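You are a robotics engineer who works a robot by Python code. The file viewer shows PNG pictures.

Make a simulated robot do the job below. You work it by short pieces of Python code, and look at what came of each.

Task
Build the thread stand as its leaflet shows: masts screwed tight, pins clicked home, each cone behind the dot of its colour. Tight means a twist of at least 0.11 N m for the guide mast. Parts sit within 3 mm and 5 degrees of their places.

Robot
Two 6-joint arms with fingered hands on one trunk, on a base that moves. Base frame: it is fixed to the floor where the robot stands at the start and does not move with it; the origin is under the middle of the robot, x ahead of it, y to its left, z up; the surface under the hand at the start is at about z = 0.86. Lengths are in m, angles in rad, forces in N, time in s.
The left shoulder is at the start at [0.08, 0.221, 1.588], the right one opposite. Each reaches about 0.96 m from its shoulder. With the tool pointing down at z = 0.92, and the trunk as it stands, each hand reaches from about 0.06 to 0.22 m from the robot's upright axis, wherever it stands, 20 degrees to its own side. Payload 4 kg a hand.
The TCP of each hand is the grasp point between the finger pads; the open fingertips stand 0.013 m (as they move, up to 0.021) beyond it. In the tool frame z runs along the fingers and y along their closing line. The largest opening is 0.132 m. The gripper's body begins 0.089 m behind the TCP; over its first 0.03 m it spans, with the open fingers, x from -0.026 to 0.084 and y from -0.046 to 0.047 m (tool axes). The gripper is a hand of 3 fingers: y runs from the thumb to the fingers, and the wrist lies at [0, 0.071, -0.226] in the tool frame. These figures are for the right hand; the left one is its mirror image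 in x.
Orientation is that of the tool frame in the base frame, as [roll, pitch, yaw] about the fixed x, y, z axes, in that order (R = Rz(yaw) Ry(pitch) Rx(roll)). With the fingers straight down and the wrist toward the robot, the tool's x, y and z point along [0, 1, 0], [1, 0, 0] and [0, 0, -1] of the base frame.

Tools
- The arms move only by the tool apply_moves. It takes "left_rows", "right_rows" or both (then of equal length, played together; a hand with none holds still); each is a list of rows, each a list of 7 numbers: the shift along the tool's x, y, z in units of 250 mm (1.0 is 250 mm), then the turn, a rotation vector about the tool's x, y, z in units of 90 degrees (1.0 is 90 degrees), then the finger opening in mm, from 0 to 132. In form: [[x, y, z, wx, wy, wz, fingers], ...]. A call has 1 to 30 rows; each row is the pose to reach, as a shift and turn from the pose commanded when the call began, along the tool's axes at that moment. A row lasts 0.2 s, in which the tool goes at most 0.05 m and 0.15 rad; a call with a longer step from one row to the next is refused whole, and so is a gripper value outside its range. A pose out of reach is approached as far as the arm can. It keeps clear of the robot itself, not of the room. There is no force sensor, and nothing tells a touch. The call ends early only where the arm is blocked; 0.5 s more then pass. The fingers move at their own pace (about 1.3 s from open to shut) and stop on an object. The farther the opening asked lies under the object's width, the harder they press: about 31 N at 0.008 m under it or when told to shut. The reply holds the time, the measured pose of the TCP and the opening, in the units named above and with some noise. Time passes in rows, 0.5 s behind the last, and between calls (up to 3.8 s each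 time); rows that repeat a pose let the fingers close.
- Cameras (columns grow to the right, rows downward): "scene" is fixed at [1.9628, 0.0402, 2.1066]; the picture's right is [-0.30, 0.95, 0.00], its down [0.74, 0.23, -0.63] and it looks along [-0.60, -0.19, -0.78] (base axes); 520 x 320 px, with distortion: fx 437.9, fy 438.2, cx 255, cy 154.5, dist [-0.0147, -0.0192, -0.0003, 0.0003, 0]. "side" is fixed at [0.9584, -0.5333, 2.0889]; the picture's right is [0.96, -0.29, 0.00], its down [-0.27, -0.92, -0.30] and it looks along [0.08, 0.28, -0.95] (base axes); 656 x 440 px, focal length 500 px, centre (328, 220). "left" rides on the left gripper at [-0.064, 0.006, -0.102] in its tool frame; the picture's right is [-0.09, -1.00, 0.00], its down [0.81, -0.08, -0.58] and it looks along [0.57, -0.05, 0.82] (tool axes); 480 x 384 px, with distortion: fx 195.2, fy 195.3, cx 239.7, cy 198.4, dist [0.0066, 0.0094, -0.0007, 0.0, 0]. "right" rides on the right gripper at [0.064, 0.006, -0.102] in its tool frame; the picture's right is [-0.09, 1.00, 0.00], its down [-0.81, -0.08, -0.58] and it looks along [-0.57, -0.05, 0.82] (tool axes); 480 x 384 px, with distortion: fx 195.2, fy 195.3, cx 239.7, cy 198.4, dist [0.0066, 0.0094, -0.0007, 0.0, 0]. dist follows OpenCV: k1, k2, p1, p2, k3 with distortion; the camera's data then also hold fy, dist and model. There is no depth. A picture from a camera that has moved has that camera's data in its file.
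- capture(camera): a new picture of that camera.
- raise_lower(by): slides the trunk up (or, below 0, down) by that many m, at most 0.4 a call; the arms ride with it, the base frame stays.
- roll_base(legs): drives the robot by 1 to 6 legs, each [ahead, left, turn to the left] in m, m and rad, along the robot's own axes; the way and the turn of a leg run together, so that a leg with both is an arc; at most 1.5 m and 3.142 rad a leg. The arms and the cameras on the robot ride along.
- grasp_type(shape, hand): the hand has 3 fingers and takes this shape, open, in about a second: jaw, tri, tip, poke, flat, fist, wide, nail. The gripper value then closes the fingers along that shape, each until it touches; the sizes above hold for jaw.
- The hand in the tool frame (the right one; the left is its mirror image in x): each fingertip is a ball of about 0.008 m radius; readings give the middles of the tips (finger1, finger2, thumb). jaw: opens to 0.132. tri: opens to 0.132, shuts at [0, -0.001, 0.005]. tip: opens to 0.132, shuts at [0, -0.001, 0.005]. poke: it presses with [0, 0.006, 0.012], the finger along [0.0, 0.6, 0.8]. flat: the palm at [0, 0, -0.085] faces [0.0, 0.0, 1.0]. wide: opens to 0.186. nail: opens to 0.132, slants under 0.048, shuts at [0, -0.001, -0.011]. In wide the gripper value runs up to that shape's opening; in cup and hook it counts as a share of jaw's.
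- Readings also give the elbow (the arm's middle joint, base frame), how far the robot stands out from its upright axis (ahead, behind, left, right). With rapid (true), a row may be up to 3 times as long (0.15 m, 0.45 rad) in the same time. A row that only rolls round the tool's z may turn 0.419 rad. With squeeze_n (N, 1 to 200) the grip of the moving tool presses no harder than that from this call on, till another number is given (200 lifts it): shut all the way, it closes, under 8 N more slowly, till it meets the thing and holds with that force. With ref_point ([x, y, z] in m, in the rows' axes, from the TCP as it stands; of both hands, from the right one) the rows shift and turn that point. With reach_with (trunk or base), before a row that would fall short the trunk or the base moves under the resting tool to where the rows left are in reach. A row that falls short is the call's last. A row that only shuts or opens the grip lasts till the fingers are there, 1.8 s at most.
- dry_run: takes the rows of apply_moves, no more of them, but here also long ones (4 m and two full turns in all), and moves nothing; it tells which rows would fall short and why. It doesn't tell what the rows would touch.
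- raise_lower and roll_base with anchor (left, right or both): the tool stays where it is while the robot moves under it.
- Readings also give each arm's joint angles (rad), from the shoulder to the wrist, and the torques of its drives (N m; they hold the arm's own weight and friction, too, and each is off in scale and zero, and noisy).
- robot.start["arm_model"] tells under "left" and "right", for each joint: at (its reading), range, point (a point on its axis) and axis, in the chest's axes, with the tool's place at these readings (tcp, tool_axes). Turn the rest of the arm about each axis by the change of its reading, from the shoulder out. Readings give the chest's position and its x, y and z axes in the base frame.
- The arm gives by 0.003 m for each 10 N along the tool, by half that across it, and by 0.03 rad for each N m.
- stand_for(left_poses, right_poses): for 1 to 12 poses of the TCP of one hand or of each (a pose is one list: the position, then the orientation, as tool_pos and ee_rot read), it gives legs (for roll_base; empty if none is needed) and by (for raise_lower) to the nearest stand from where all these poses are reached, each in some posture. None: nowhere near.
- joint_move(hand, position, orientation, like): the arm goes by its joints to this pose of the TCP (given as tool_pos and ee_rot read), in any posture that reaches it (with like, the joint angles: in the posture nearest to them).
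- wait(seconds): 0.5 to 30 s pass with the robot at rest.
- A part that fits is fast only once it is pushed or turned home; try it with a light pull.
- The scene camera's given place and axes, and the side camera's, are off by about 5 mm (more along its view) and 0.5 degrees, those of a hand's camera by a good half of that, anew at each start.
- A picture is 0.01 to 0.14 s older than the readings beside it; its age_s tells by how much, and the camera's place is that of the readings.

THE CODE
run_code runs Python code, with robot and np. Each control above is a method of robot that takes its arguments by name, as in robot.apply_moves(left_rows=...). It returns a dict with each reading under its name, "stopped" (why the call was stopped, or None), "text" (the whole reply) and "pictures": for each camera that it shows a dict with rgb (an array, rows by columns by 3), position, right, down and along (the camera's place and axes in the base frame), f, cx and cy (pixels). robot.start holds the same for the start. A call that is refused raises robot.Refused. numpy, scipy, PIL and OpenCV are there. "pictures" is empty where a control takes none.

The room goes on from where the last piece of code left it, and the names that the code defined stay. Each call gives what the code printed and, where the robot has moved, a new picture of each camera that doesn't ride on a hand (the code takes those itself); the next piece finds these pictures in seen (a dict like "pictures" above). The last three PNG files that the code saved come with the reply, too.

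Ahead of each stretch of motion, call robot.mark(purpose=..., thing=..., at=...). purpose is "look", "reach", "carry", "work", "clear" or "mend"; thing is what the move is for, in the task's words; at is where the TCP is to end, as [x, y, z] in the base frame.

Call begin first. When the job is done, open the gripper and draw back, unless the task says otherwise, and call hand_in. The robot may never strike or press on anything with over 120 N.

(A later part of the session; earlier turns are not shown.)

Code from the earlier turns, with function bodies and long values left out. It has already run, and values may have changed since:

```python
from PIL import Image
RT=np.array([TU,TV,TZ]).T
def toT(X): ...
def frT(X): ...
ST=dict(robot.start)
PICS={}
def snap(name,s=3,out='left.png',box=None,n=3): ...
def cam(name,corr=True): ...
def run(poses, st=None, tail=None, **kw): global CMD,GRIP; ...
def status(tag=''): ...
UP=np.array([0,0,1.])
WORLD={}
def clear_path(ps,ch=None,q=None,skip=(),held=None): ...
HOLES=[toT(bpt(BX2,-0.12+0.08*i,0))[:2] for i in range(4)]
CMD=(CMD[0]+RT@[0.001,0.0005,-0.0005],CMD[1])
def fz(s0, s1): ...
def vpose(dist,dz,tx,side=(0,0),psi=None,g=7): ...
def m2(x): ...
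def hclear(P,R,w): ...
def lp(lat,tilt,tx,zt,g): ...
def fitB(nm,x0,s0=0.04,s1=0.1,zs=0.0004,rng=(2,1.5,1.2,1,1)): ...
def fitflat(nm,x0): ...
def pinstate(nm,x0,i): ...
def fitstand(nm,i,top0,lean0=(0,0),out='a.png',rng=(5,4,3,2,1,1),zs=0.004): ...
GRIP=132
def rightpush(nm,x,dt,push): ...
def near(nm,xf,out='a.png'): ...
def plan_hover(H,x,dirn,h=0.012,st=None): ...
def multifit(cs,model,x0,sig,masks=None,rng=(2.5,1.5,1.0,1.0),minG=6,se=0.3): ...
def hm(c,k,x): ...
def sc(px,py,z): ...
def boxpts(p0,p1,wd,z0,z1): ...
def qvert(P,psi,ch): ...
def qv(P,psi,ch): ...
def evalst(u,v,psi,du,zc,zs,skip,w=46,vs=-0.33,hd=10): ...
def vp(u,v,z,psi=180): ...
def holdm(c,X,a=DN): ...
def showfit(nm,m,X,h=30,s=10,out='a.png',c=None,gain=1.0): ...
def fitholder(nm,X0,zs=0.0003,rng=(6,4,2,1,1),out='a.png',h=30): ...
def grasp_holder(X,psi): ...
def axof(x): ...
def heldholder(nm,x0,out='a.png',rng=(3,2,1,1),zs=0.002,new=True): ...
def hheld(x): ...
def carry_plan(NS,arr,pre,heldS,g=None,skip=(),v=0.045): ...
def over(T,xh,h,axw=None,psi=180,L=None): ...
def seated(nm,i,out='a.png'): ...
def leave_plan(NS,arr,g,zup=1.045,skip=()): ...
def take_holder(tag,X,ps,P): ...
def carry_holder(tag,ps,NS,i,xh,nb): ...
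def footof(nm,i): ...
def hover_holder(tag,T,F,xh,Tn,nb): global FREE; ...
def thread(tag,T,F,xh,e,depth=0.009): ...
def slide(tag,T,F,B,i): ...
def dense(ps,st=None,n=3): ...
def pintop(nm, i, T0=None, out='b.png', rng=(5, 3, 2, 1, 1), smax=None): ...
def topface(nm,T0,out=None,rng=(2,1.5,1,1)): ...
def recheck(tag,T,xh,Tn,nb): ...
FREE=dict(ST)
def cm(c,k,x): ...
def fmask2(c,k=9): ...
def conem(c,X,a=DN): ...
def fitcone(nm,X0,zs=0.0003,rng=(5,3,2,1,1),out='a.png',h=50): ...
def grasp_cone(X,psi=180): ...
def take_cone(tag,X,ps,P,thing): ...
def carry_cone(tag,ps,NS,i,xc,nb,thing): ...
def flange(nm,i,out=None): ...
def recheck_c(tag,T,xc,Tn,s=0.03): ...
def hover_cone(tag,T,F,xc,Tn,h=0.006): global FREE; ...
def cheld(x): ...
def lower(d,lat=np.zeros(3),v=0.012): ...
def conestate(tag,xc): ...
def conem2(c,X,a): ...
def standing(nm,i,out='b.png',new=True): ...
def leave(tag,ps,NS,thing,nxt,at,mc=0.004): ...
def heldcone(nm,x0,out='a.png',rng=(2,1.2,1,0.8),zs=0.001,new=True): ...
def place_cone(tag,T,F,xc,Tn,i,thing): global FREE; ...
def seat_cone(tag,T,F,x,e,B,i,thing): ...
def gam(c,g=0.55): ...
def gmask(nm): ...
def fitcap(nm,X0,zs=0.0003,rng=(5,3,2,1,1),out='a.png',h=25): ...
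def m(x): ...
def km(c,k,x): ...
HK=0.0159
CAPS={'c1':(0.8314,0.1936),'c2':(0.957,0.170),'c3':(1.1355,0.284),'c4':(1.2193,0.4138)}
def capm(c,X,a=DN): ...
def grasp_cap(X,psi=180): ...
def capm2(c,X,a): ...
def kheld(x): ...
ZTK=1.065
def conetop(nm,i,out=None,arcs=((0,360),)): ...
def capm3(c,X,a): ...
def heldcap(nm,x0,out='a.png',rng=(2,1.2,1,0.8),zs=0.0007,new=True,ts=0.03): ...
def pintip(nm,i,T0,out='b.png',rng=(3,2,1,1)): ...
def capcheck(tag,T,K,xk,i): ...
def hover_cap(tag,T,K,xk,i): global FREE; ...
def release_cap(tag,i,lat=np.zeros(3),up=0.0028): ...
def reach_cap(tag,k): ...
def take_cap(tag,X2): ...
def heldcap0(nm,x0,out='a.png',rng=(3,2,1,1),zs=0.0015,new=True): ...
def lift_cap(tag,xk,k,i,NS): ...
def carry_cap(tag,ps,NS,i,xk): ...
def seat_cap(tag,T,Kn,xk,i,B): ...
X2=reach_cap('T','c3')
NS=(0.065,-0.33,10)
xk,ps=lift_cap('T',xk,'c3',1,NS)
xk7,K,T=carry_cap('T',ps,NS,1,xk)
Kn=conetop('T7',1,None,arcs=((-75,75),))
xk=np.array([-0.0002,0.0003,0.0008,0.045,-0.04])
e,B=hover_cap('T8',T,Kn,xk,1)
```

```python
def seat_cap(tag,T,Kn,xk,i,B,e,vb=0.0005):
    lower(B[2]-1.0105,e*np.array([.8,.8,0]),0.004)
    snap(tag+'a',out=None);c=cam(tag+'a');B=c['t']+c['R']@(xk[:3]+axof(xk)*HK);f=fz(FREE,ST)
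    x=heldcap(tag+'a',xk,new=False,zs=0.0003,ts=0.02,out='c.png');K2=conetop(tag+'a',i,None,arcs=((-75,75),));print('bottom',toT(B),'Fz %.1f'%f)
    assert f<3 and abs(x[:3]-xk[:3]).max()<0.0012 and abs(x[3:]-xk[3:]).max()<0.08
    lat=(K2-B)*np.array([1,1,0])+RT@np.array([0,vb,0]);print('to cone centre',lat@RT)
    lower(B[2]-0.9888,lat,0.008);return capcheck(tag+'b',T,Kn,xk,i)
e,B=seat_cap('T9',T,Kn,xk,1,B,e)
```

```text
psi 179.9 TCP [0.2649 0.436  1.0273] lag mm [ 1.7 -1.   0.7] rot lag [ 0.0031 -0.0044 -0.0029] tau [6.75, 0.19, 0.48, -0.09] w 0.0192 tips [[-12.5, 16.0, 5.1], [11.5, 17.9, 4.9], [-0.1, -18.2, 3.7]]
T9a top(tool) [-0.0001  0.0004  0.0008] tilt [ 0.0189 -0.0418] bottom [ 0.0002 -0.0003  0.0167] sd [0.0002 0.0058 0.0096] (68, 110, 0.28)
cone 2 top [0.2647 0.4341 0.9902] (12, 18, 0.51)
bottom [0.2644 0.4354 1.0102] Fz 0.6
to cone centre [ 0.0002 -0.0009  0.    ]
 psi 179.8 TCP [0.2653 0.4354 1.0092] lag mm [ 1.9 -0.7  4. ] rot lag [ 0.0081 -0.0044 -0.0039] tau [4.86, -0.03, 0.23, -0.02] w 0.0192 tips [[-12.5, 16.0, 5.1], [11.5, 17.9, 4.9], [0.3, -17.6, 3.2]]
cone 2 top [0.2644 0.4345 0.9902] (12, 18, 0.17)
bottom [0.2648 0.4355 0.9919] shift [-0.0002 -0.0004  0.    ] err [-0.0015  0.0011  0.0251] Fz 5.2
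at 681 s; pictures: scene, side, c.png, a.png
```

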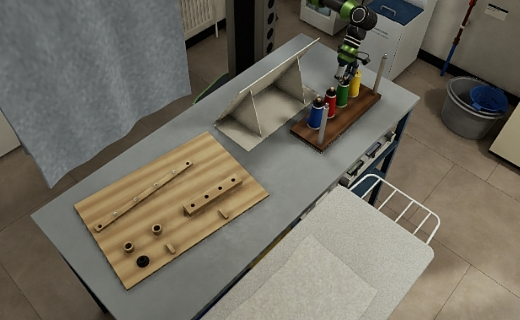

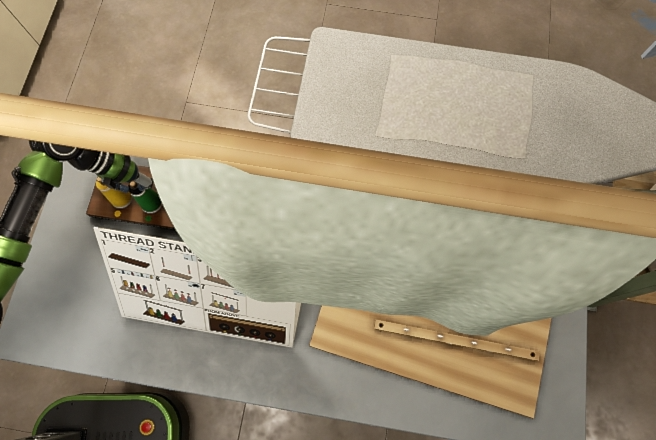

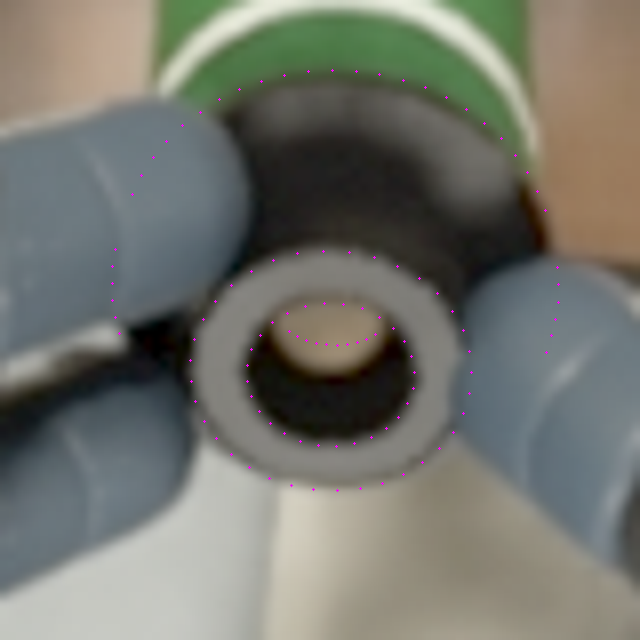

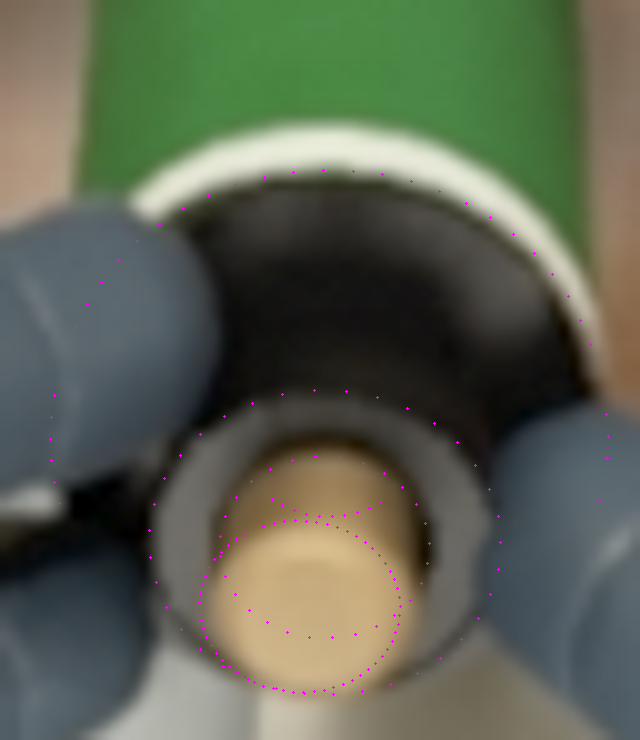

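```python
release_cap('T10',1,up=0.004)
NS=(1.02,-0.33,10)
ps=leave_plan(NS,vp(CAPS['c4'][0],0.415,1.06),36)
leave('U',ps,NS,"cap","cap",frT([*CAPS['c4'],0.884]),mc=0.003)
X2=reach_cap('U','c4')
Image.fromarray(PICS['U1']['rgb']).resize((1440,1152),Image.BICUBIC).save('c.png')
```

```text
psi 179.8 TCP [0.2638 0.4349 1.0099] lag mm [ 0.4 -1.2  0.7] rot lag [ 0.0051 -0.0034 -0.0039] tau [6.35, 0.14, 0.42, -0.07] w 0.0364 tips [[-11.8, 26.4, 5.1], [12.2, 25.8, 5.1], [-0.1, -28.2, 4.0]]
cone 2 top [0.2639 0.4342 0.9902] (18, 18, 0.14)
{'n': 3, 'err': 0.0, 'margin': 0.36, 'q4': 1.29, 'clear': (0.0094, 'q2'), 'at': 0} (0.0325, 'q2', np.float64(0.0)) hov [0.274  0.4158 1.06  ]
t 689.6 TCP(T) [1.2455 0.4094 1.0624] psi 179.0 z(T) [-0.0016  0.002  -1.    ] grip 0.0366 stand [ 1.034 -0.336  9.086] chest z 1.5706
  q [1.229, 0.393, 0.0, 1.438, 0.691, -1.662, 1.861] tau [2.46, 17.18, -0.51, 6.31, 0.2, 0.46, -0.06]
cap [1.2192 0.4121 0.8827] tool [-0.0026  0.0259  0.1791] [0.0001 0.0001 0.0003] (96, 100, 0.3)
{'n': 15, 'err': 0.0, 'margin': 0.36, 'q4': 0.89, 'clear': (0.0317, 'sockB'), 'at': 14}
 psi 179.9 TCP [1.2181 0.4124 0.9039] lag mm [-3.2  0.3 -0. ] rot lag [-0.002   0.0016 -0.0016] tau [6.4, 0.27, 0.34, -0.11] w 0.0365 tips [[-11.8, 26.4, 5.1], [12.2, 25.8, 5.1], [-0.1, -28.2, 4.0]]
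cap [1.2187 0.4123 0.883 ] tool [-0.0006 -0.0003  0.0201] [0.     0.0001 0.0002] (93, 100, 0.36)
at 691 s; pictures: scene, side, b.png, c.png
```

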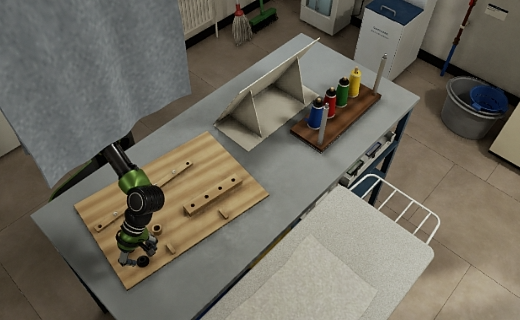

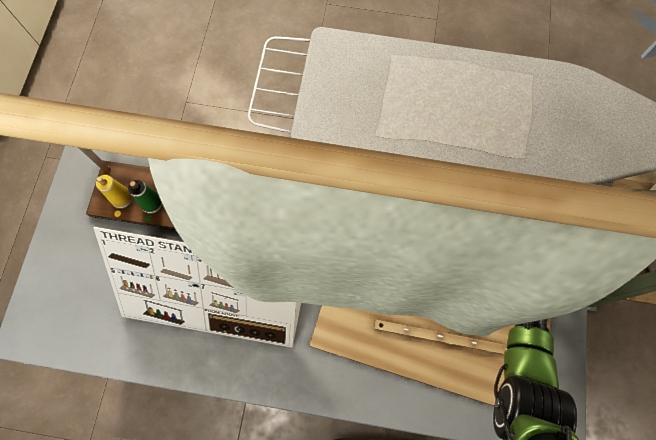

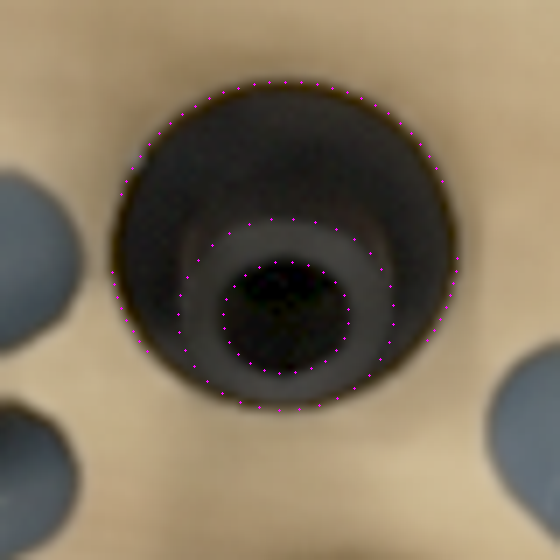

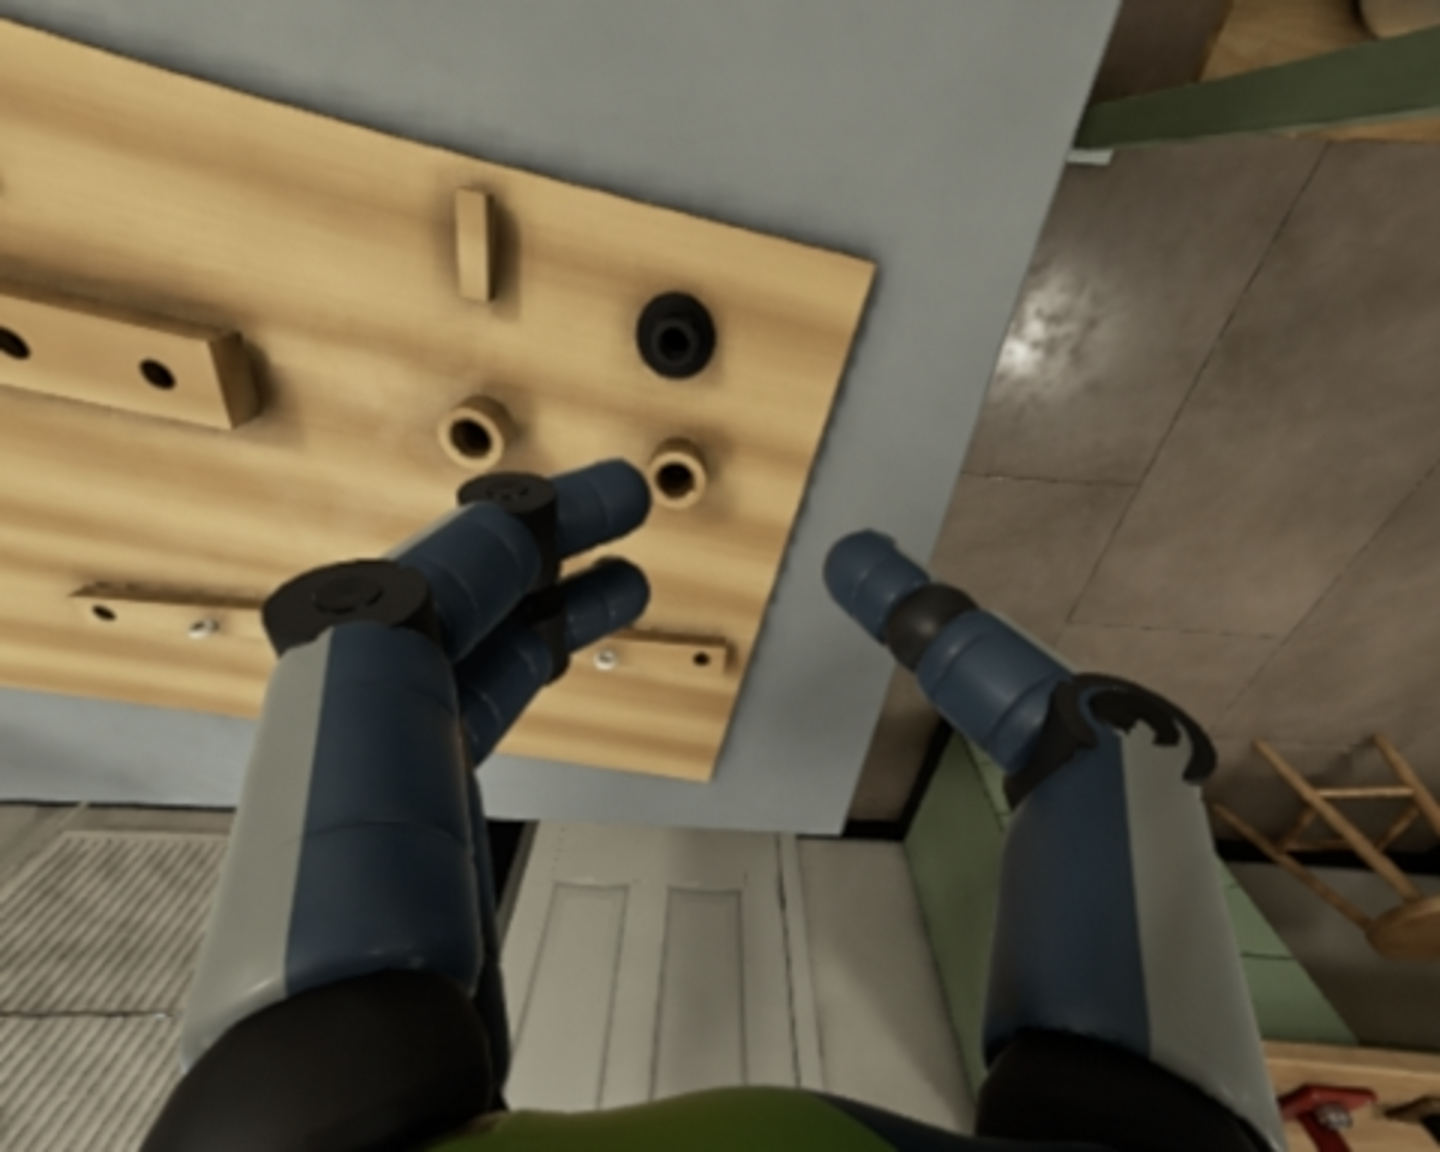

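```python
xk=take_cap('U',X2+0.0003*UP)
```

```text
psi 179.9 TCP [1.2216 0.4124 0.8859] lag mm [-1.5 -0.3  0.8] rot lag [ 0.      0.0016 -0.0016] tau [5.85, 0.2, 0.3, -0.08] w 0.0286 tips [[-12.4, 23.2, 4.9], [12.2, 21.4, 4.5], [-0.2, -21.8, 2.7]]
cap [1.219  0.4129 0.8834] tool [-0.001   0.0023  0.002 ] [0.0001 0.0001 0.0002] (82, 100, 0.39)
offset [-0.001   0.0008  0.0012]
 psi 179.9 TCP [1.2216 0.4121 0.8857] lag mm [-1.5 -0.6  0.6] rot lag [-0.002   0.0016 -0.0016] tau [6.26, 0.16, 0.16, -0.09] w 0.0184 tips [[-12.6, 15.1, 5.7], [12.2, 14.9, 4.0], [-0.1, -17.2, 2.7]]
U4 top(tool) [-0.0004  0.0021  0.001 ] tilt [ 0.0019 -0.0314] bottom [-0.0004  0.0016  0.0169] (61, 100, 0.32)
at 694 s; pictures: scene, side, b.png, a.png
```

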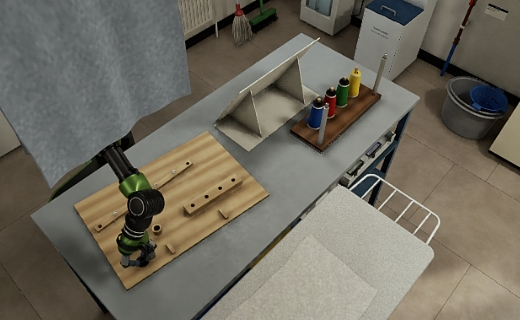

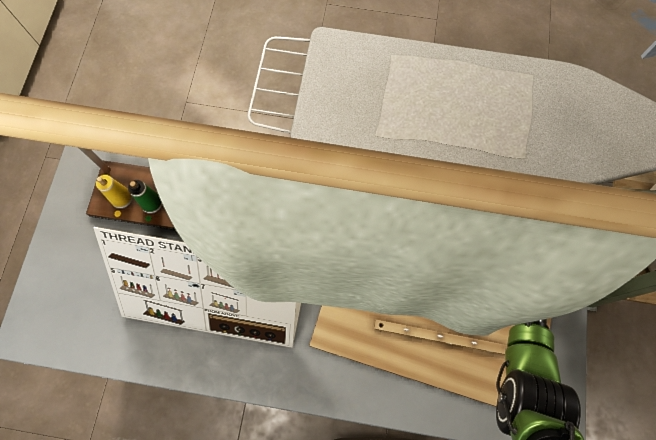

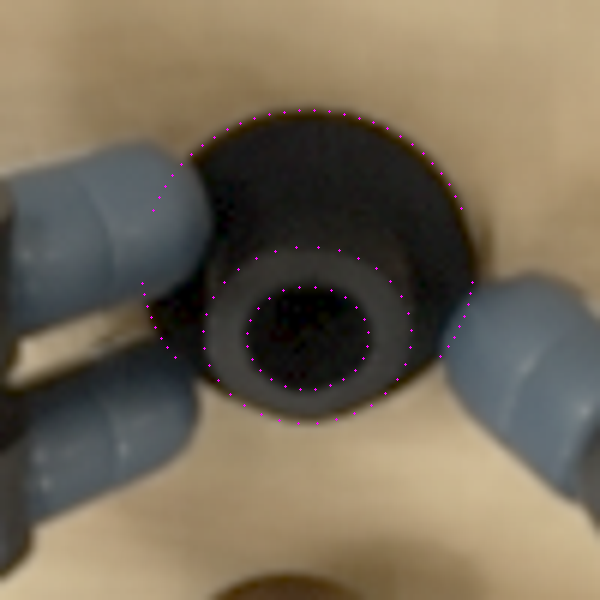

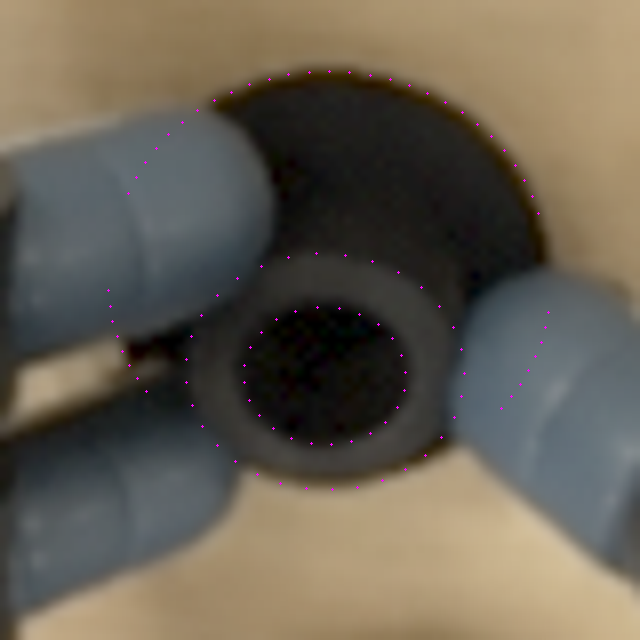

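```python
NS=(0.0,-0.33,10)
def lift_cap(tag,xk,k,i,NS,v=0.408):
    WORLD.pop(k,None)
    robot.mark(purpose="carry",thing="cap",at=list(map(float,frT([*HOLES[i][:2],1.007]))))
    run([(CMD[0]+0.005*UP,CMD[1],GRIP),(CMD[0]+0.015*UP,CMD[1],GRIP)],CMD);status()
    x=heldcap0(tag+'5',xk,out='b.png',rng=(2,1.5,1,1),zs=0.001)
    assert abs(x[:3]-xk[:3]).max()<0.0013 and abs(x[3:]).max()<0.1
    ps=carry_plan(NS,vp(HOLES[i][0],v,ZTK),[(CMD[0]+0.04*UP,CMD[1],GRIP)],kheld(x),v=0.04)
    info=clear_path(dense(ps),held=kheld(x))[0];print(info);assert info['clear'][0]>0.012
    return x,ps
xk,ps=lift_cap('U',xk,'c4',0,NS,0.402)
xk7,K,T=carry_cap('U',ps,NS,0,xk)
Kn=conetop('U7',0,None,arcs=((-75,75),))
```

```text
psi 179.9 TCP [1.2224 0.4122 0.9006] lag mm [-0.6 -0.5  0.5] rot lag [ 0.      0.0016 -0.0016] tau [6.35, 0.2, 0.12, -0.01] w 0.0173 tips [[-12.6, 15.1, 5.7], [11.5, 14.3, 5.6], [-0.1, -17.2, 2.7]]
U5 top(tool) [-0.0009  0.0017  0.0008] tilt [ 0.02   -0.0013] bottom [-0.0006  0.0017  0.0167] (46, 100, 0.3)
{'n': 6, 'err': 0.0, 'margin': 0.32, 'q4': 0.96, 'clear': (0.0265, 'sockB'), 'at': 0} (0.0325, 'q1', np.float64(1.0)) hov [1.2317 0.3935 1.065 ]
{'n': 18, 'err': 0.0, 'margin': 0.32, 'q4': 0.89, 'clear': (0.0256, 'sockB'), 'at': 0}
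U6 top(tool) [-0.0007  0.002   0.0006] tilt [-0.0344  0.013 ] bottom [-0.0012  0.0022  0.0165] (43, 100, 0.28)
 psi 179.3 TCP [1.23   0.3929 1.0641] lag mm [-1.7 -0.6 -0.9] rot lag [0.002  0.0006 0.0043] tau [6.35, 0.22, 0.41, -0.03] w 0.0167 tips [[-12.6, 15.1, 5.7], [12.2, 13.8, 5.1], [0.1, -17.0, 3.9]]
t 702.0 TCP(T) [0.1776 0.3997 1.0643] psi -179.2 z(T) [-0.0006  0.004  -1.    ] grip 0.0167 stand [-0.005 -0.33  10.863] chest z 1.5706
  q [1.248, 0.342, 0.0, 1.52, 0.695, -1.693, 1.871] tau [1.52, 16.96, -0.3, 6.37, 0.15, 0.51, -0.06]
U7 top(tool) [-0.0008  0.0018  0.0009] tilt [ 0.0116 -0.027 ] bottom [-0.0006  0.0014  0.0168] sd [0.0001 0.0059 0.0082] (60, 110, 0.28)
cone 1 top [0.1849 0.4341 0.9902] (40, 45, 0.32)
pin 1 top [0.1848 0.4326 1.017 ] (31, 36, 0.46)
pin off cone centre [-0.0001 -0.0015  0.0268]
cone 1 top [0.1849 0.434  0.9902] (14, 18, 0.22)
at 702 s; pictures: scene, side, b.png, a.png, c.png
```

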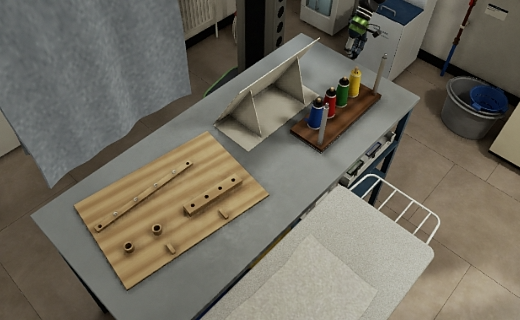

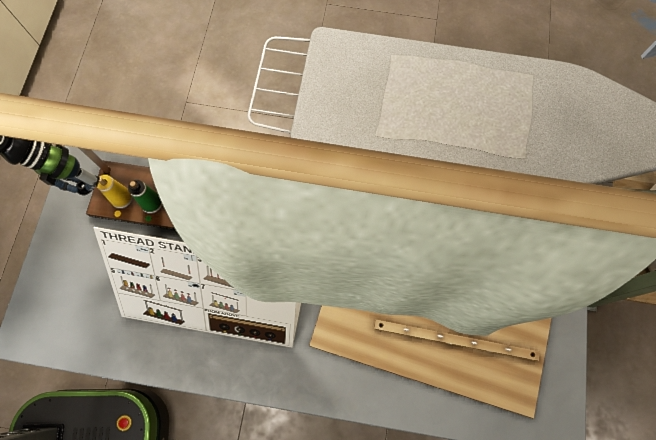

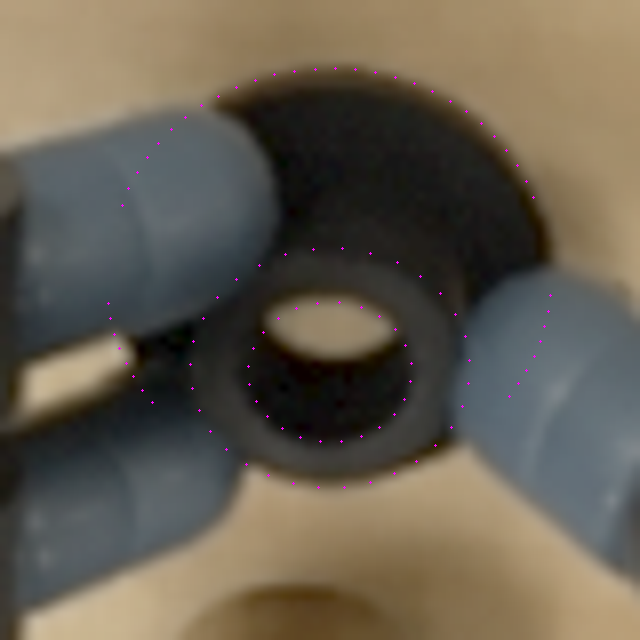

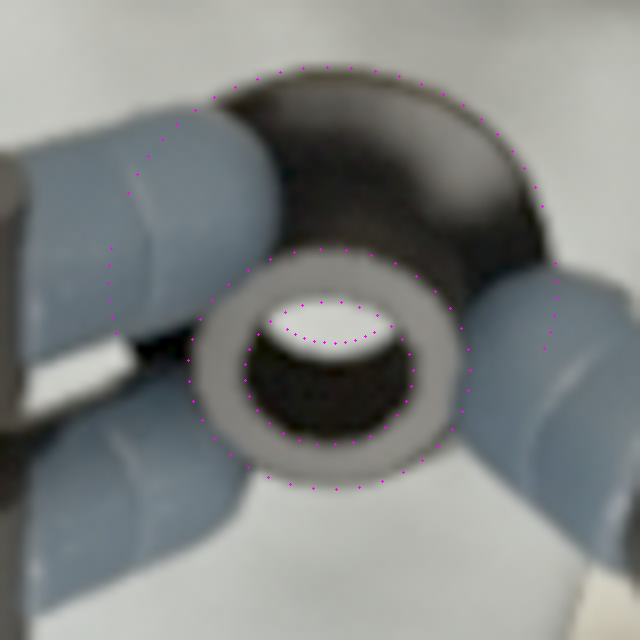

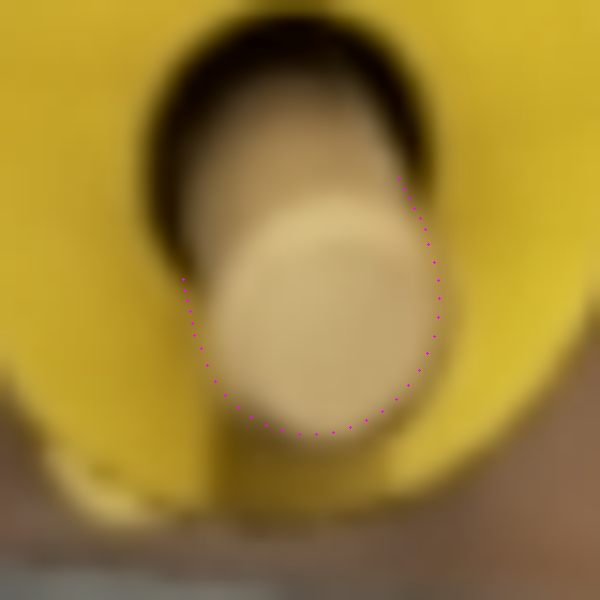

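```python
xk=np.array([-0.0008,0.0018,0.0009,0.025,-0.02]);T=T+RT@np.array([0.0004,-0.0003,0])
e,B=hover_cap('U8',T,Kn,xk,0)
```

```text
psi -179.7 TCP [0.1901 0.431  1.038 ] lag mm [ 3.1 -0.4  0.3] rot lag [-0.003   0.0006  0.0046] tau [6.47, 0.2, 0.54, -0.13] w 0.0167 tips [[-12.6, 15.1, 5.7], [12.2, 13.8, 5.1], [0.1, -17.0, 3.9]]
cone 1 top [0.1861 0.434  0.9902] (15, 18, 0.16)
bottom [0.1876 0.4312 1.021 ] shift [0.0012 0.     0.    ] err [-0.0015  0.0011 -0.004 ] Fz -0.0
at 703 s; pictures: scene, side, a.png
```

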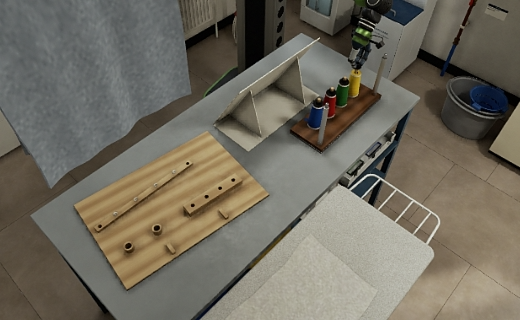

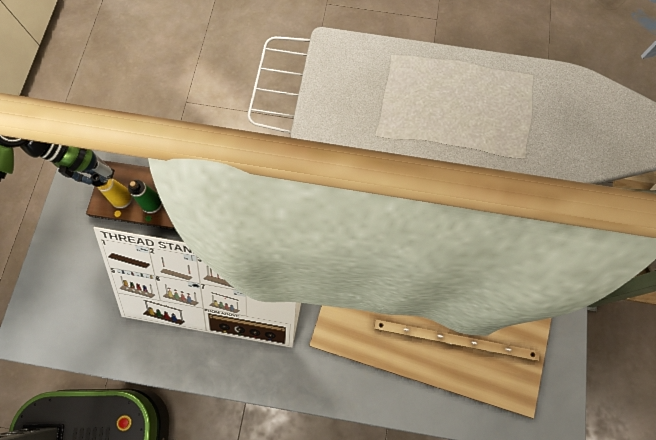

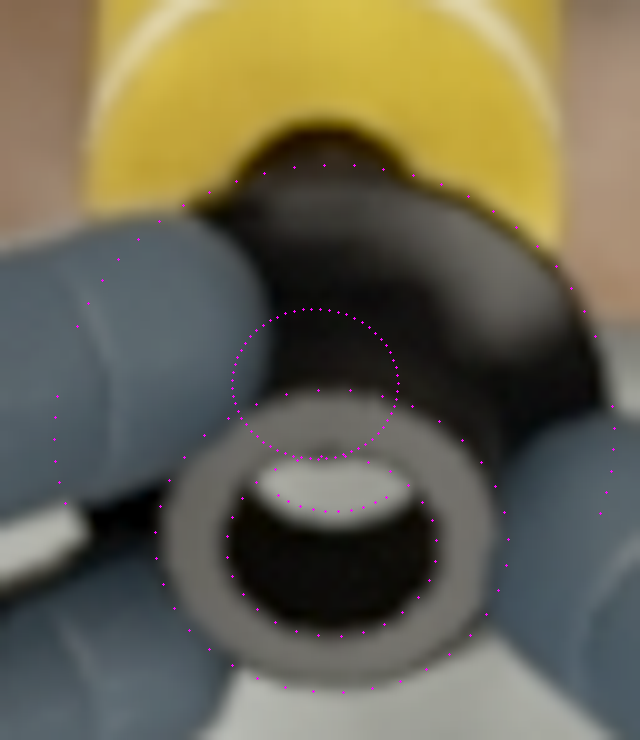

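```python
run([(CMD[0]+e*np.array([1,1,0])-0.0015*UP,CMD[1],GRIP)],CMD);status()
e,B=capcheck('U9',T,Kn,xk,0)
```

```text
psi -179.7 TCP [0.1866 0.4321 1.0364] lag mm [ 1.  -0.5  0.2] rot lag [-0.003  -0.0014  0.0046] tau [6.63, 0.25, 0.44, -0.09] w 0.0167 tips [[-12.6, 15.1, 5.7], [12.2, 13.8, 5.1], [0.1, -17.0, 3.9]]
cone 1 top [0.1853 0.434  0.9902] (17, 18, 0.22)
bottom [0.1848 0.4323 1.0187] shift [ 0.0004 -0.      0.    ] err [ 0.0007  0.     -0.0017] Fz -0.8
at 704 s; pictures: scene, side, a.png
```

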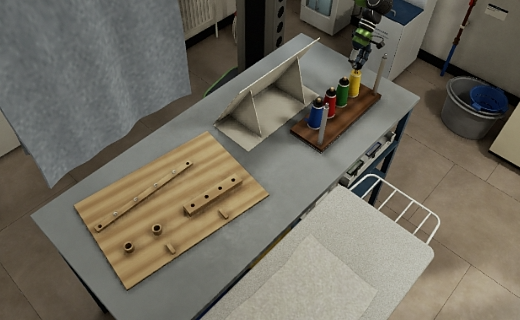

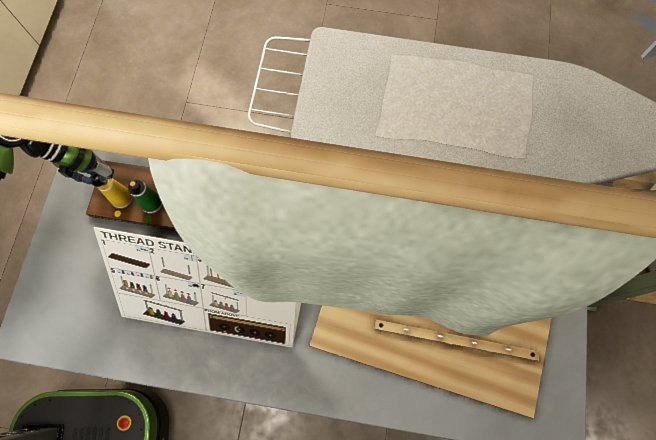

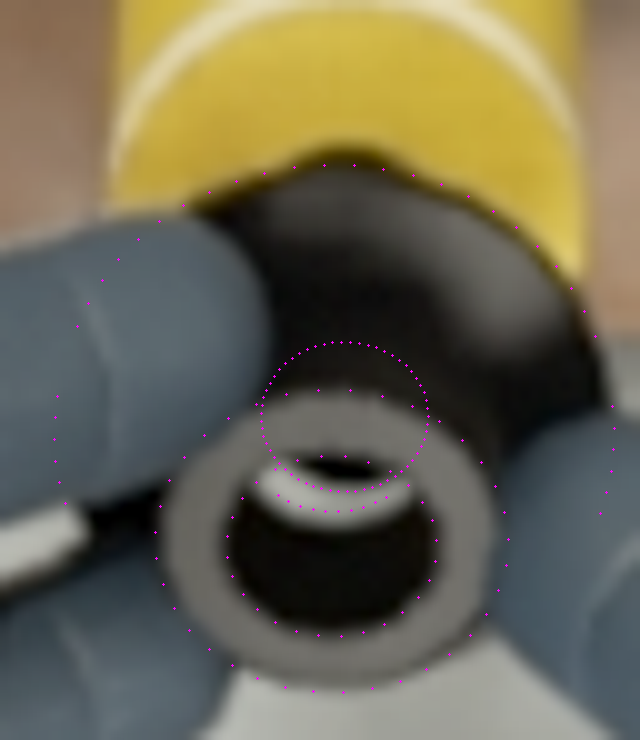

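```python
e,B=seat_cap('U10',T,Kn,xk,0,B,e)
```

```text
psi -179.7 TCP [0.1871 0.4319 1.0284] lag mm [ 0.9 -0.7  0.3] rot lag [-0.003  -0.0014  0.0046] tau [6.13, 0.15, 0.44, -0.15] w 0.0167 tips [[-12.6, 15.1, 5.7], [12.2, 13.8, 5.1], [0.1, -17.0, 3.9]]
U10a top(tool) [-0.0006  0.0018  0.001 ] tilt [-0.0017 -0.0299] bottom [-0.0006  0.0013  0.0169] sd [0.0002 0.0059 0.0086] (56, 110, 0.24)
cone 1 top [0.1855 0.4335 0.9902] (17, 18, 0.2)
bottom [0.1851 0.4317 1.011 ] Fz 0.9
to cone centre [0.0004 0.0022 0.    ]
 psi -179.7 TCP [0.1867 0.4348 1.0091] lag mm [ 0.1 -0.1  3.2] rot lag [0.002  0.0026 0.0047] tau [4.45, -0.12, 0.42, -0.16] w 0.0166 tips [[-12.3, 13.9, 5.4], [11.8, 14.1, 4.8], [0.1, -17.0, 3.9]]
cone 1 top [0.1849 0.4341 0.9902] (13, 18, 0.27)
bottom [0.1854 0.4342 0.9919] shift [0.     0.0001 0.    ] err [-0.0001 -0.0018  0.0251] Fz 5.0
at 706 s; pictures: scene, side, c.png, a.png
```

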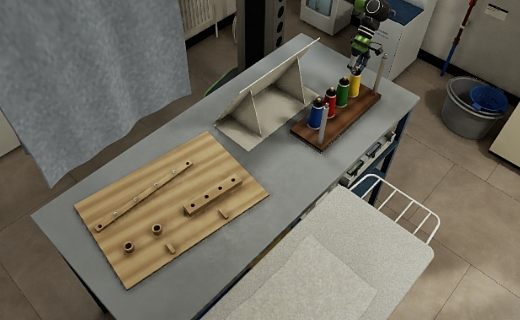

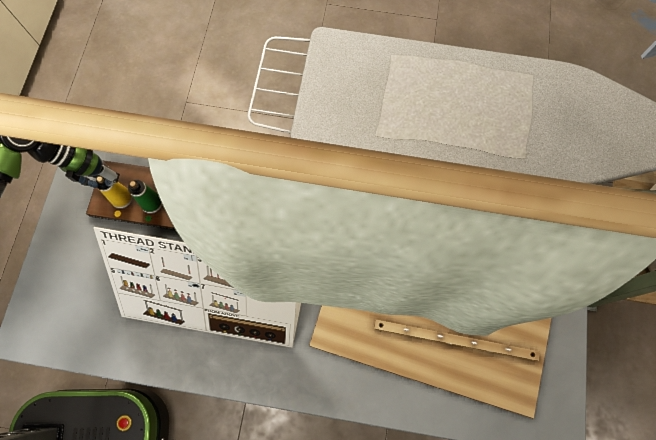

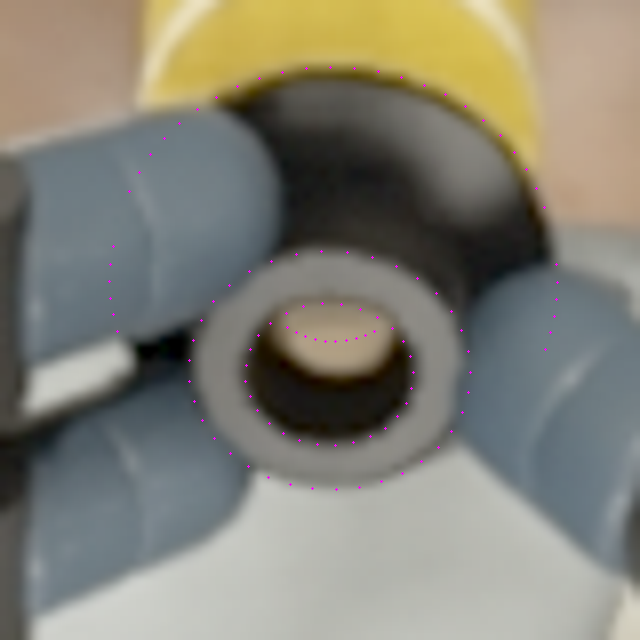

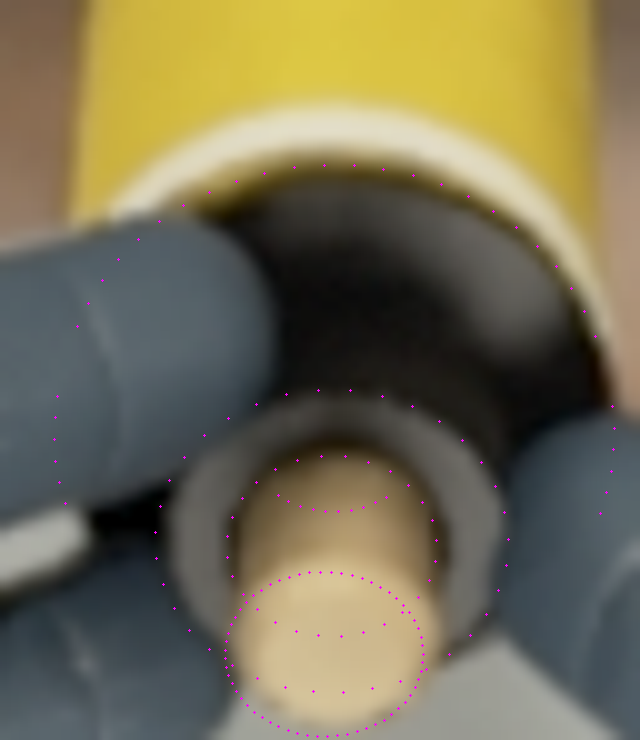

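```python
release_cap('U11',0,RT@np.array([0,0.0007,0]),up=0.0038)
ims=[]
for nm in ['R2','S2','T2','M2a','P2a','Q2a']:
    ims.append(np.array(Image.fromarray(PICS[nm]['rgb']).resize((720,576),Image.BICUBIC)))
Image.fromarray(np.vstack([np.hstack(ims[:3]),np.hstack(ims[3:])])).save('a.png')
```

```text
psi -179.8 TCP [0.1887 0.4361 1.0099] lag mm [2.2 0.5 0.2] rot lag [-0.001  -0.0034  0.0035] tau [6.96, 0.19, 0.38, -0.08] w 0.0375 tips [[-12.2, 25.6, 4.1], [11.6, 25.6, 5.5], [0.0, -27.2, 4.5]]
cone 1 top [0.1861 0.4338 0.9902] (15, 18, 0.29)
at 708 s; pictures: scene, side, b.png
```

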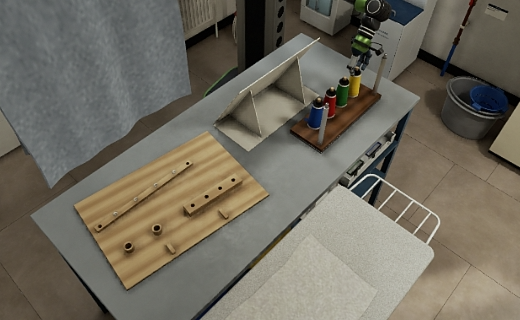

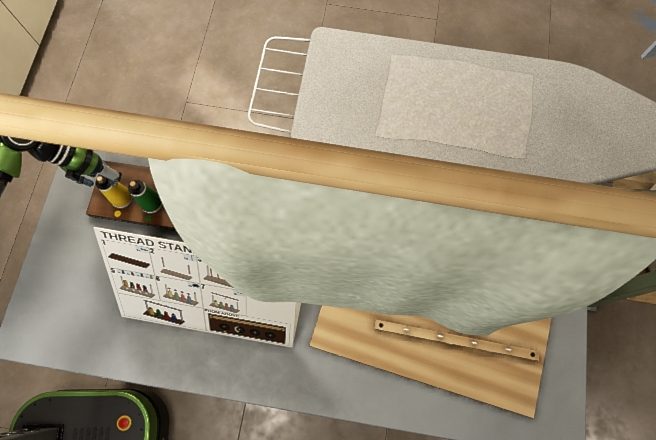

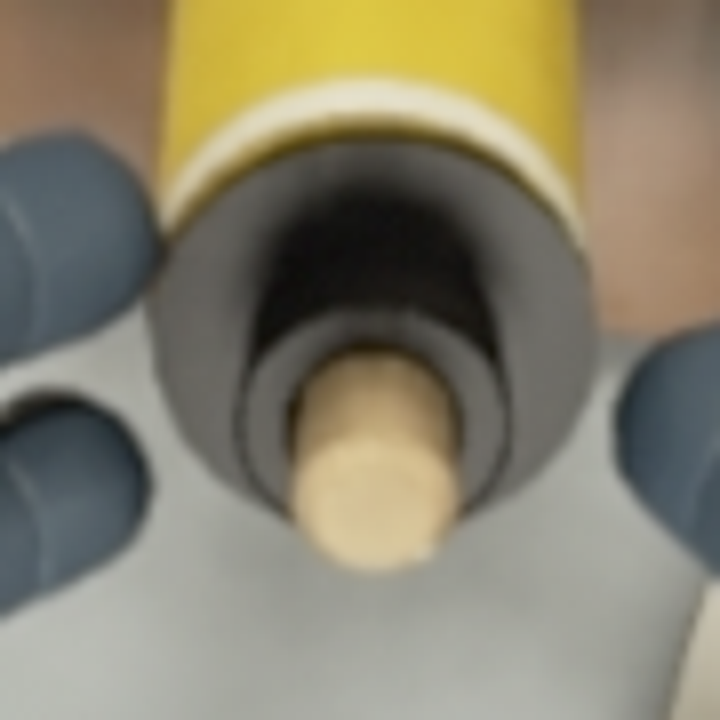

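View a.png

```text
The path a.png is not an absolute path, it should start with `/`. Maybe you meant /a.png?
```

```python
import os;print(os.getcwd())
Image.fromarray(np.vstack([np.hstack(ims[:3]),np.hstack(ims[3:])])).resize((1800,960)).save('c.png')
```

```text
/workdir/runs/start0
at 708 s; pictures: c.png
```

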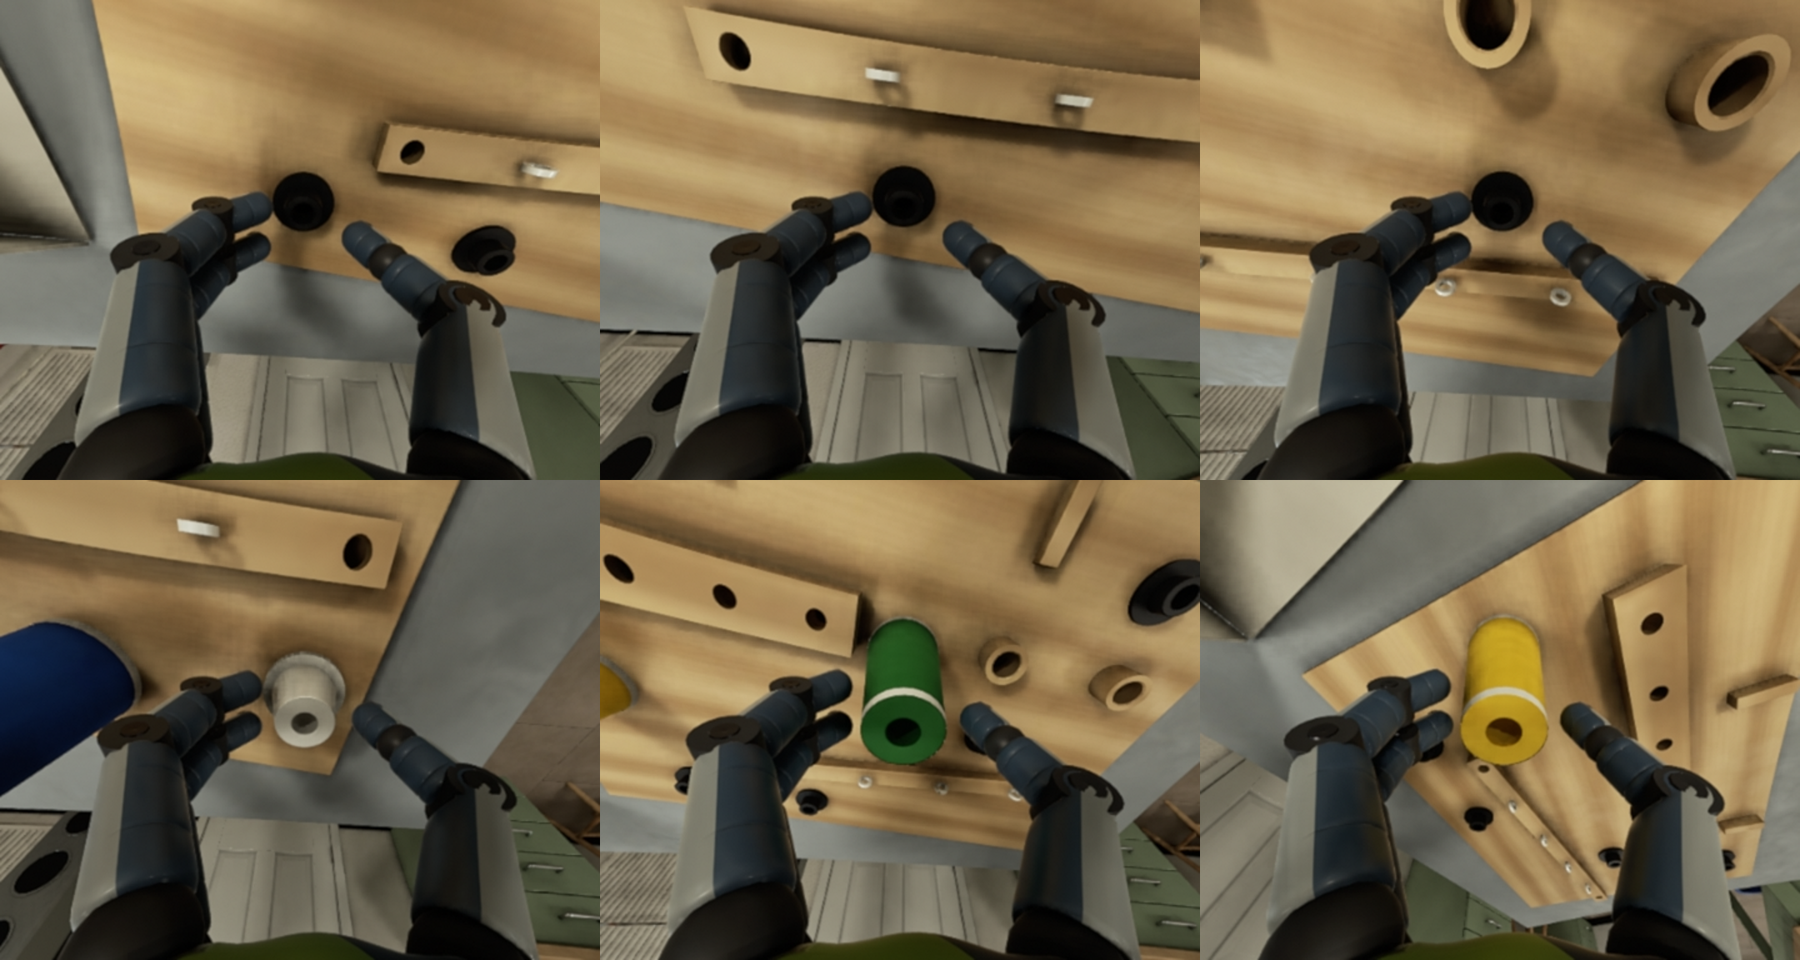

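```python
t=[]
for nm,box in [('R2',(290,85,400,160)),('R3',(305,70,425,152)),('S2',(60,0,170,75)),('M2a',(235,15,345,90)),('L2a',(180,245,330,347)),('L1',(170,195,280,270))]:
    t.append(np.array(Image.fromarray(gam(PICS[nm],0.8)['rgb']).crop(box).resize((660,450),Image.BICUBIC)))
Image.fromarray(np.vstack([np.hstack(t[:3]),np.hstack(t[3:])])).save('a.png')
```

```text
at 708 s; pictures: a.png
```

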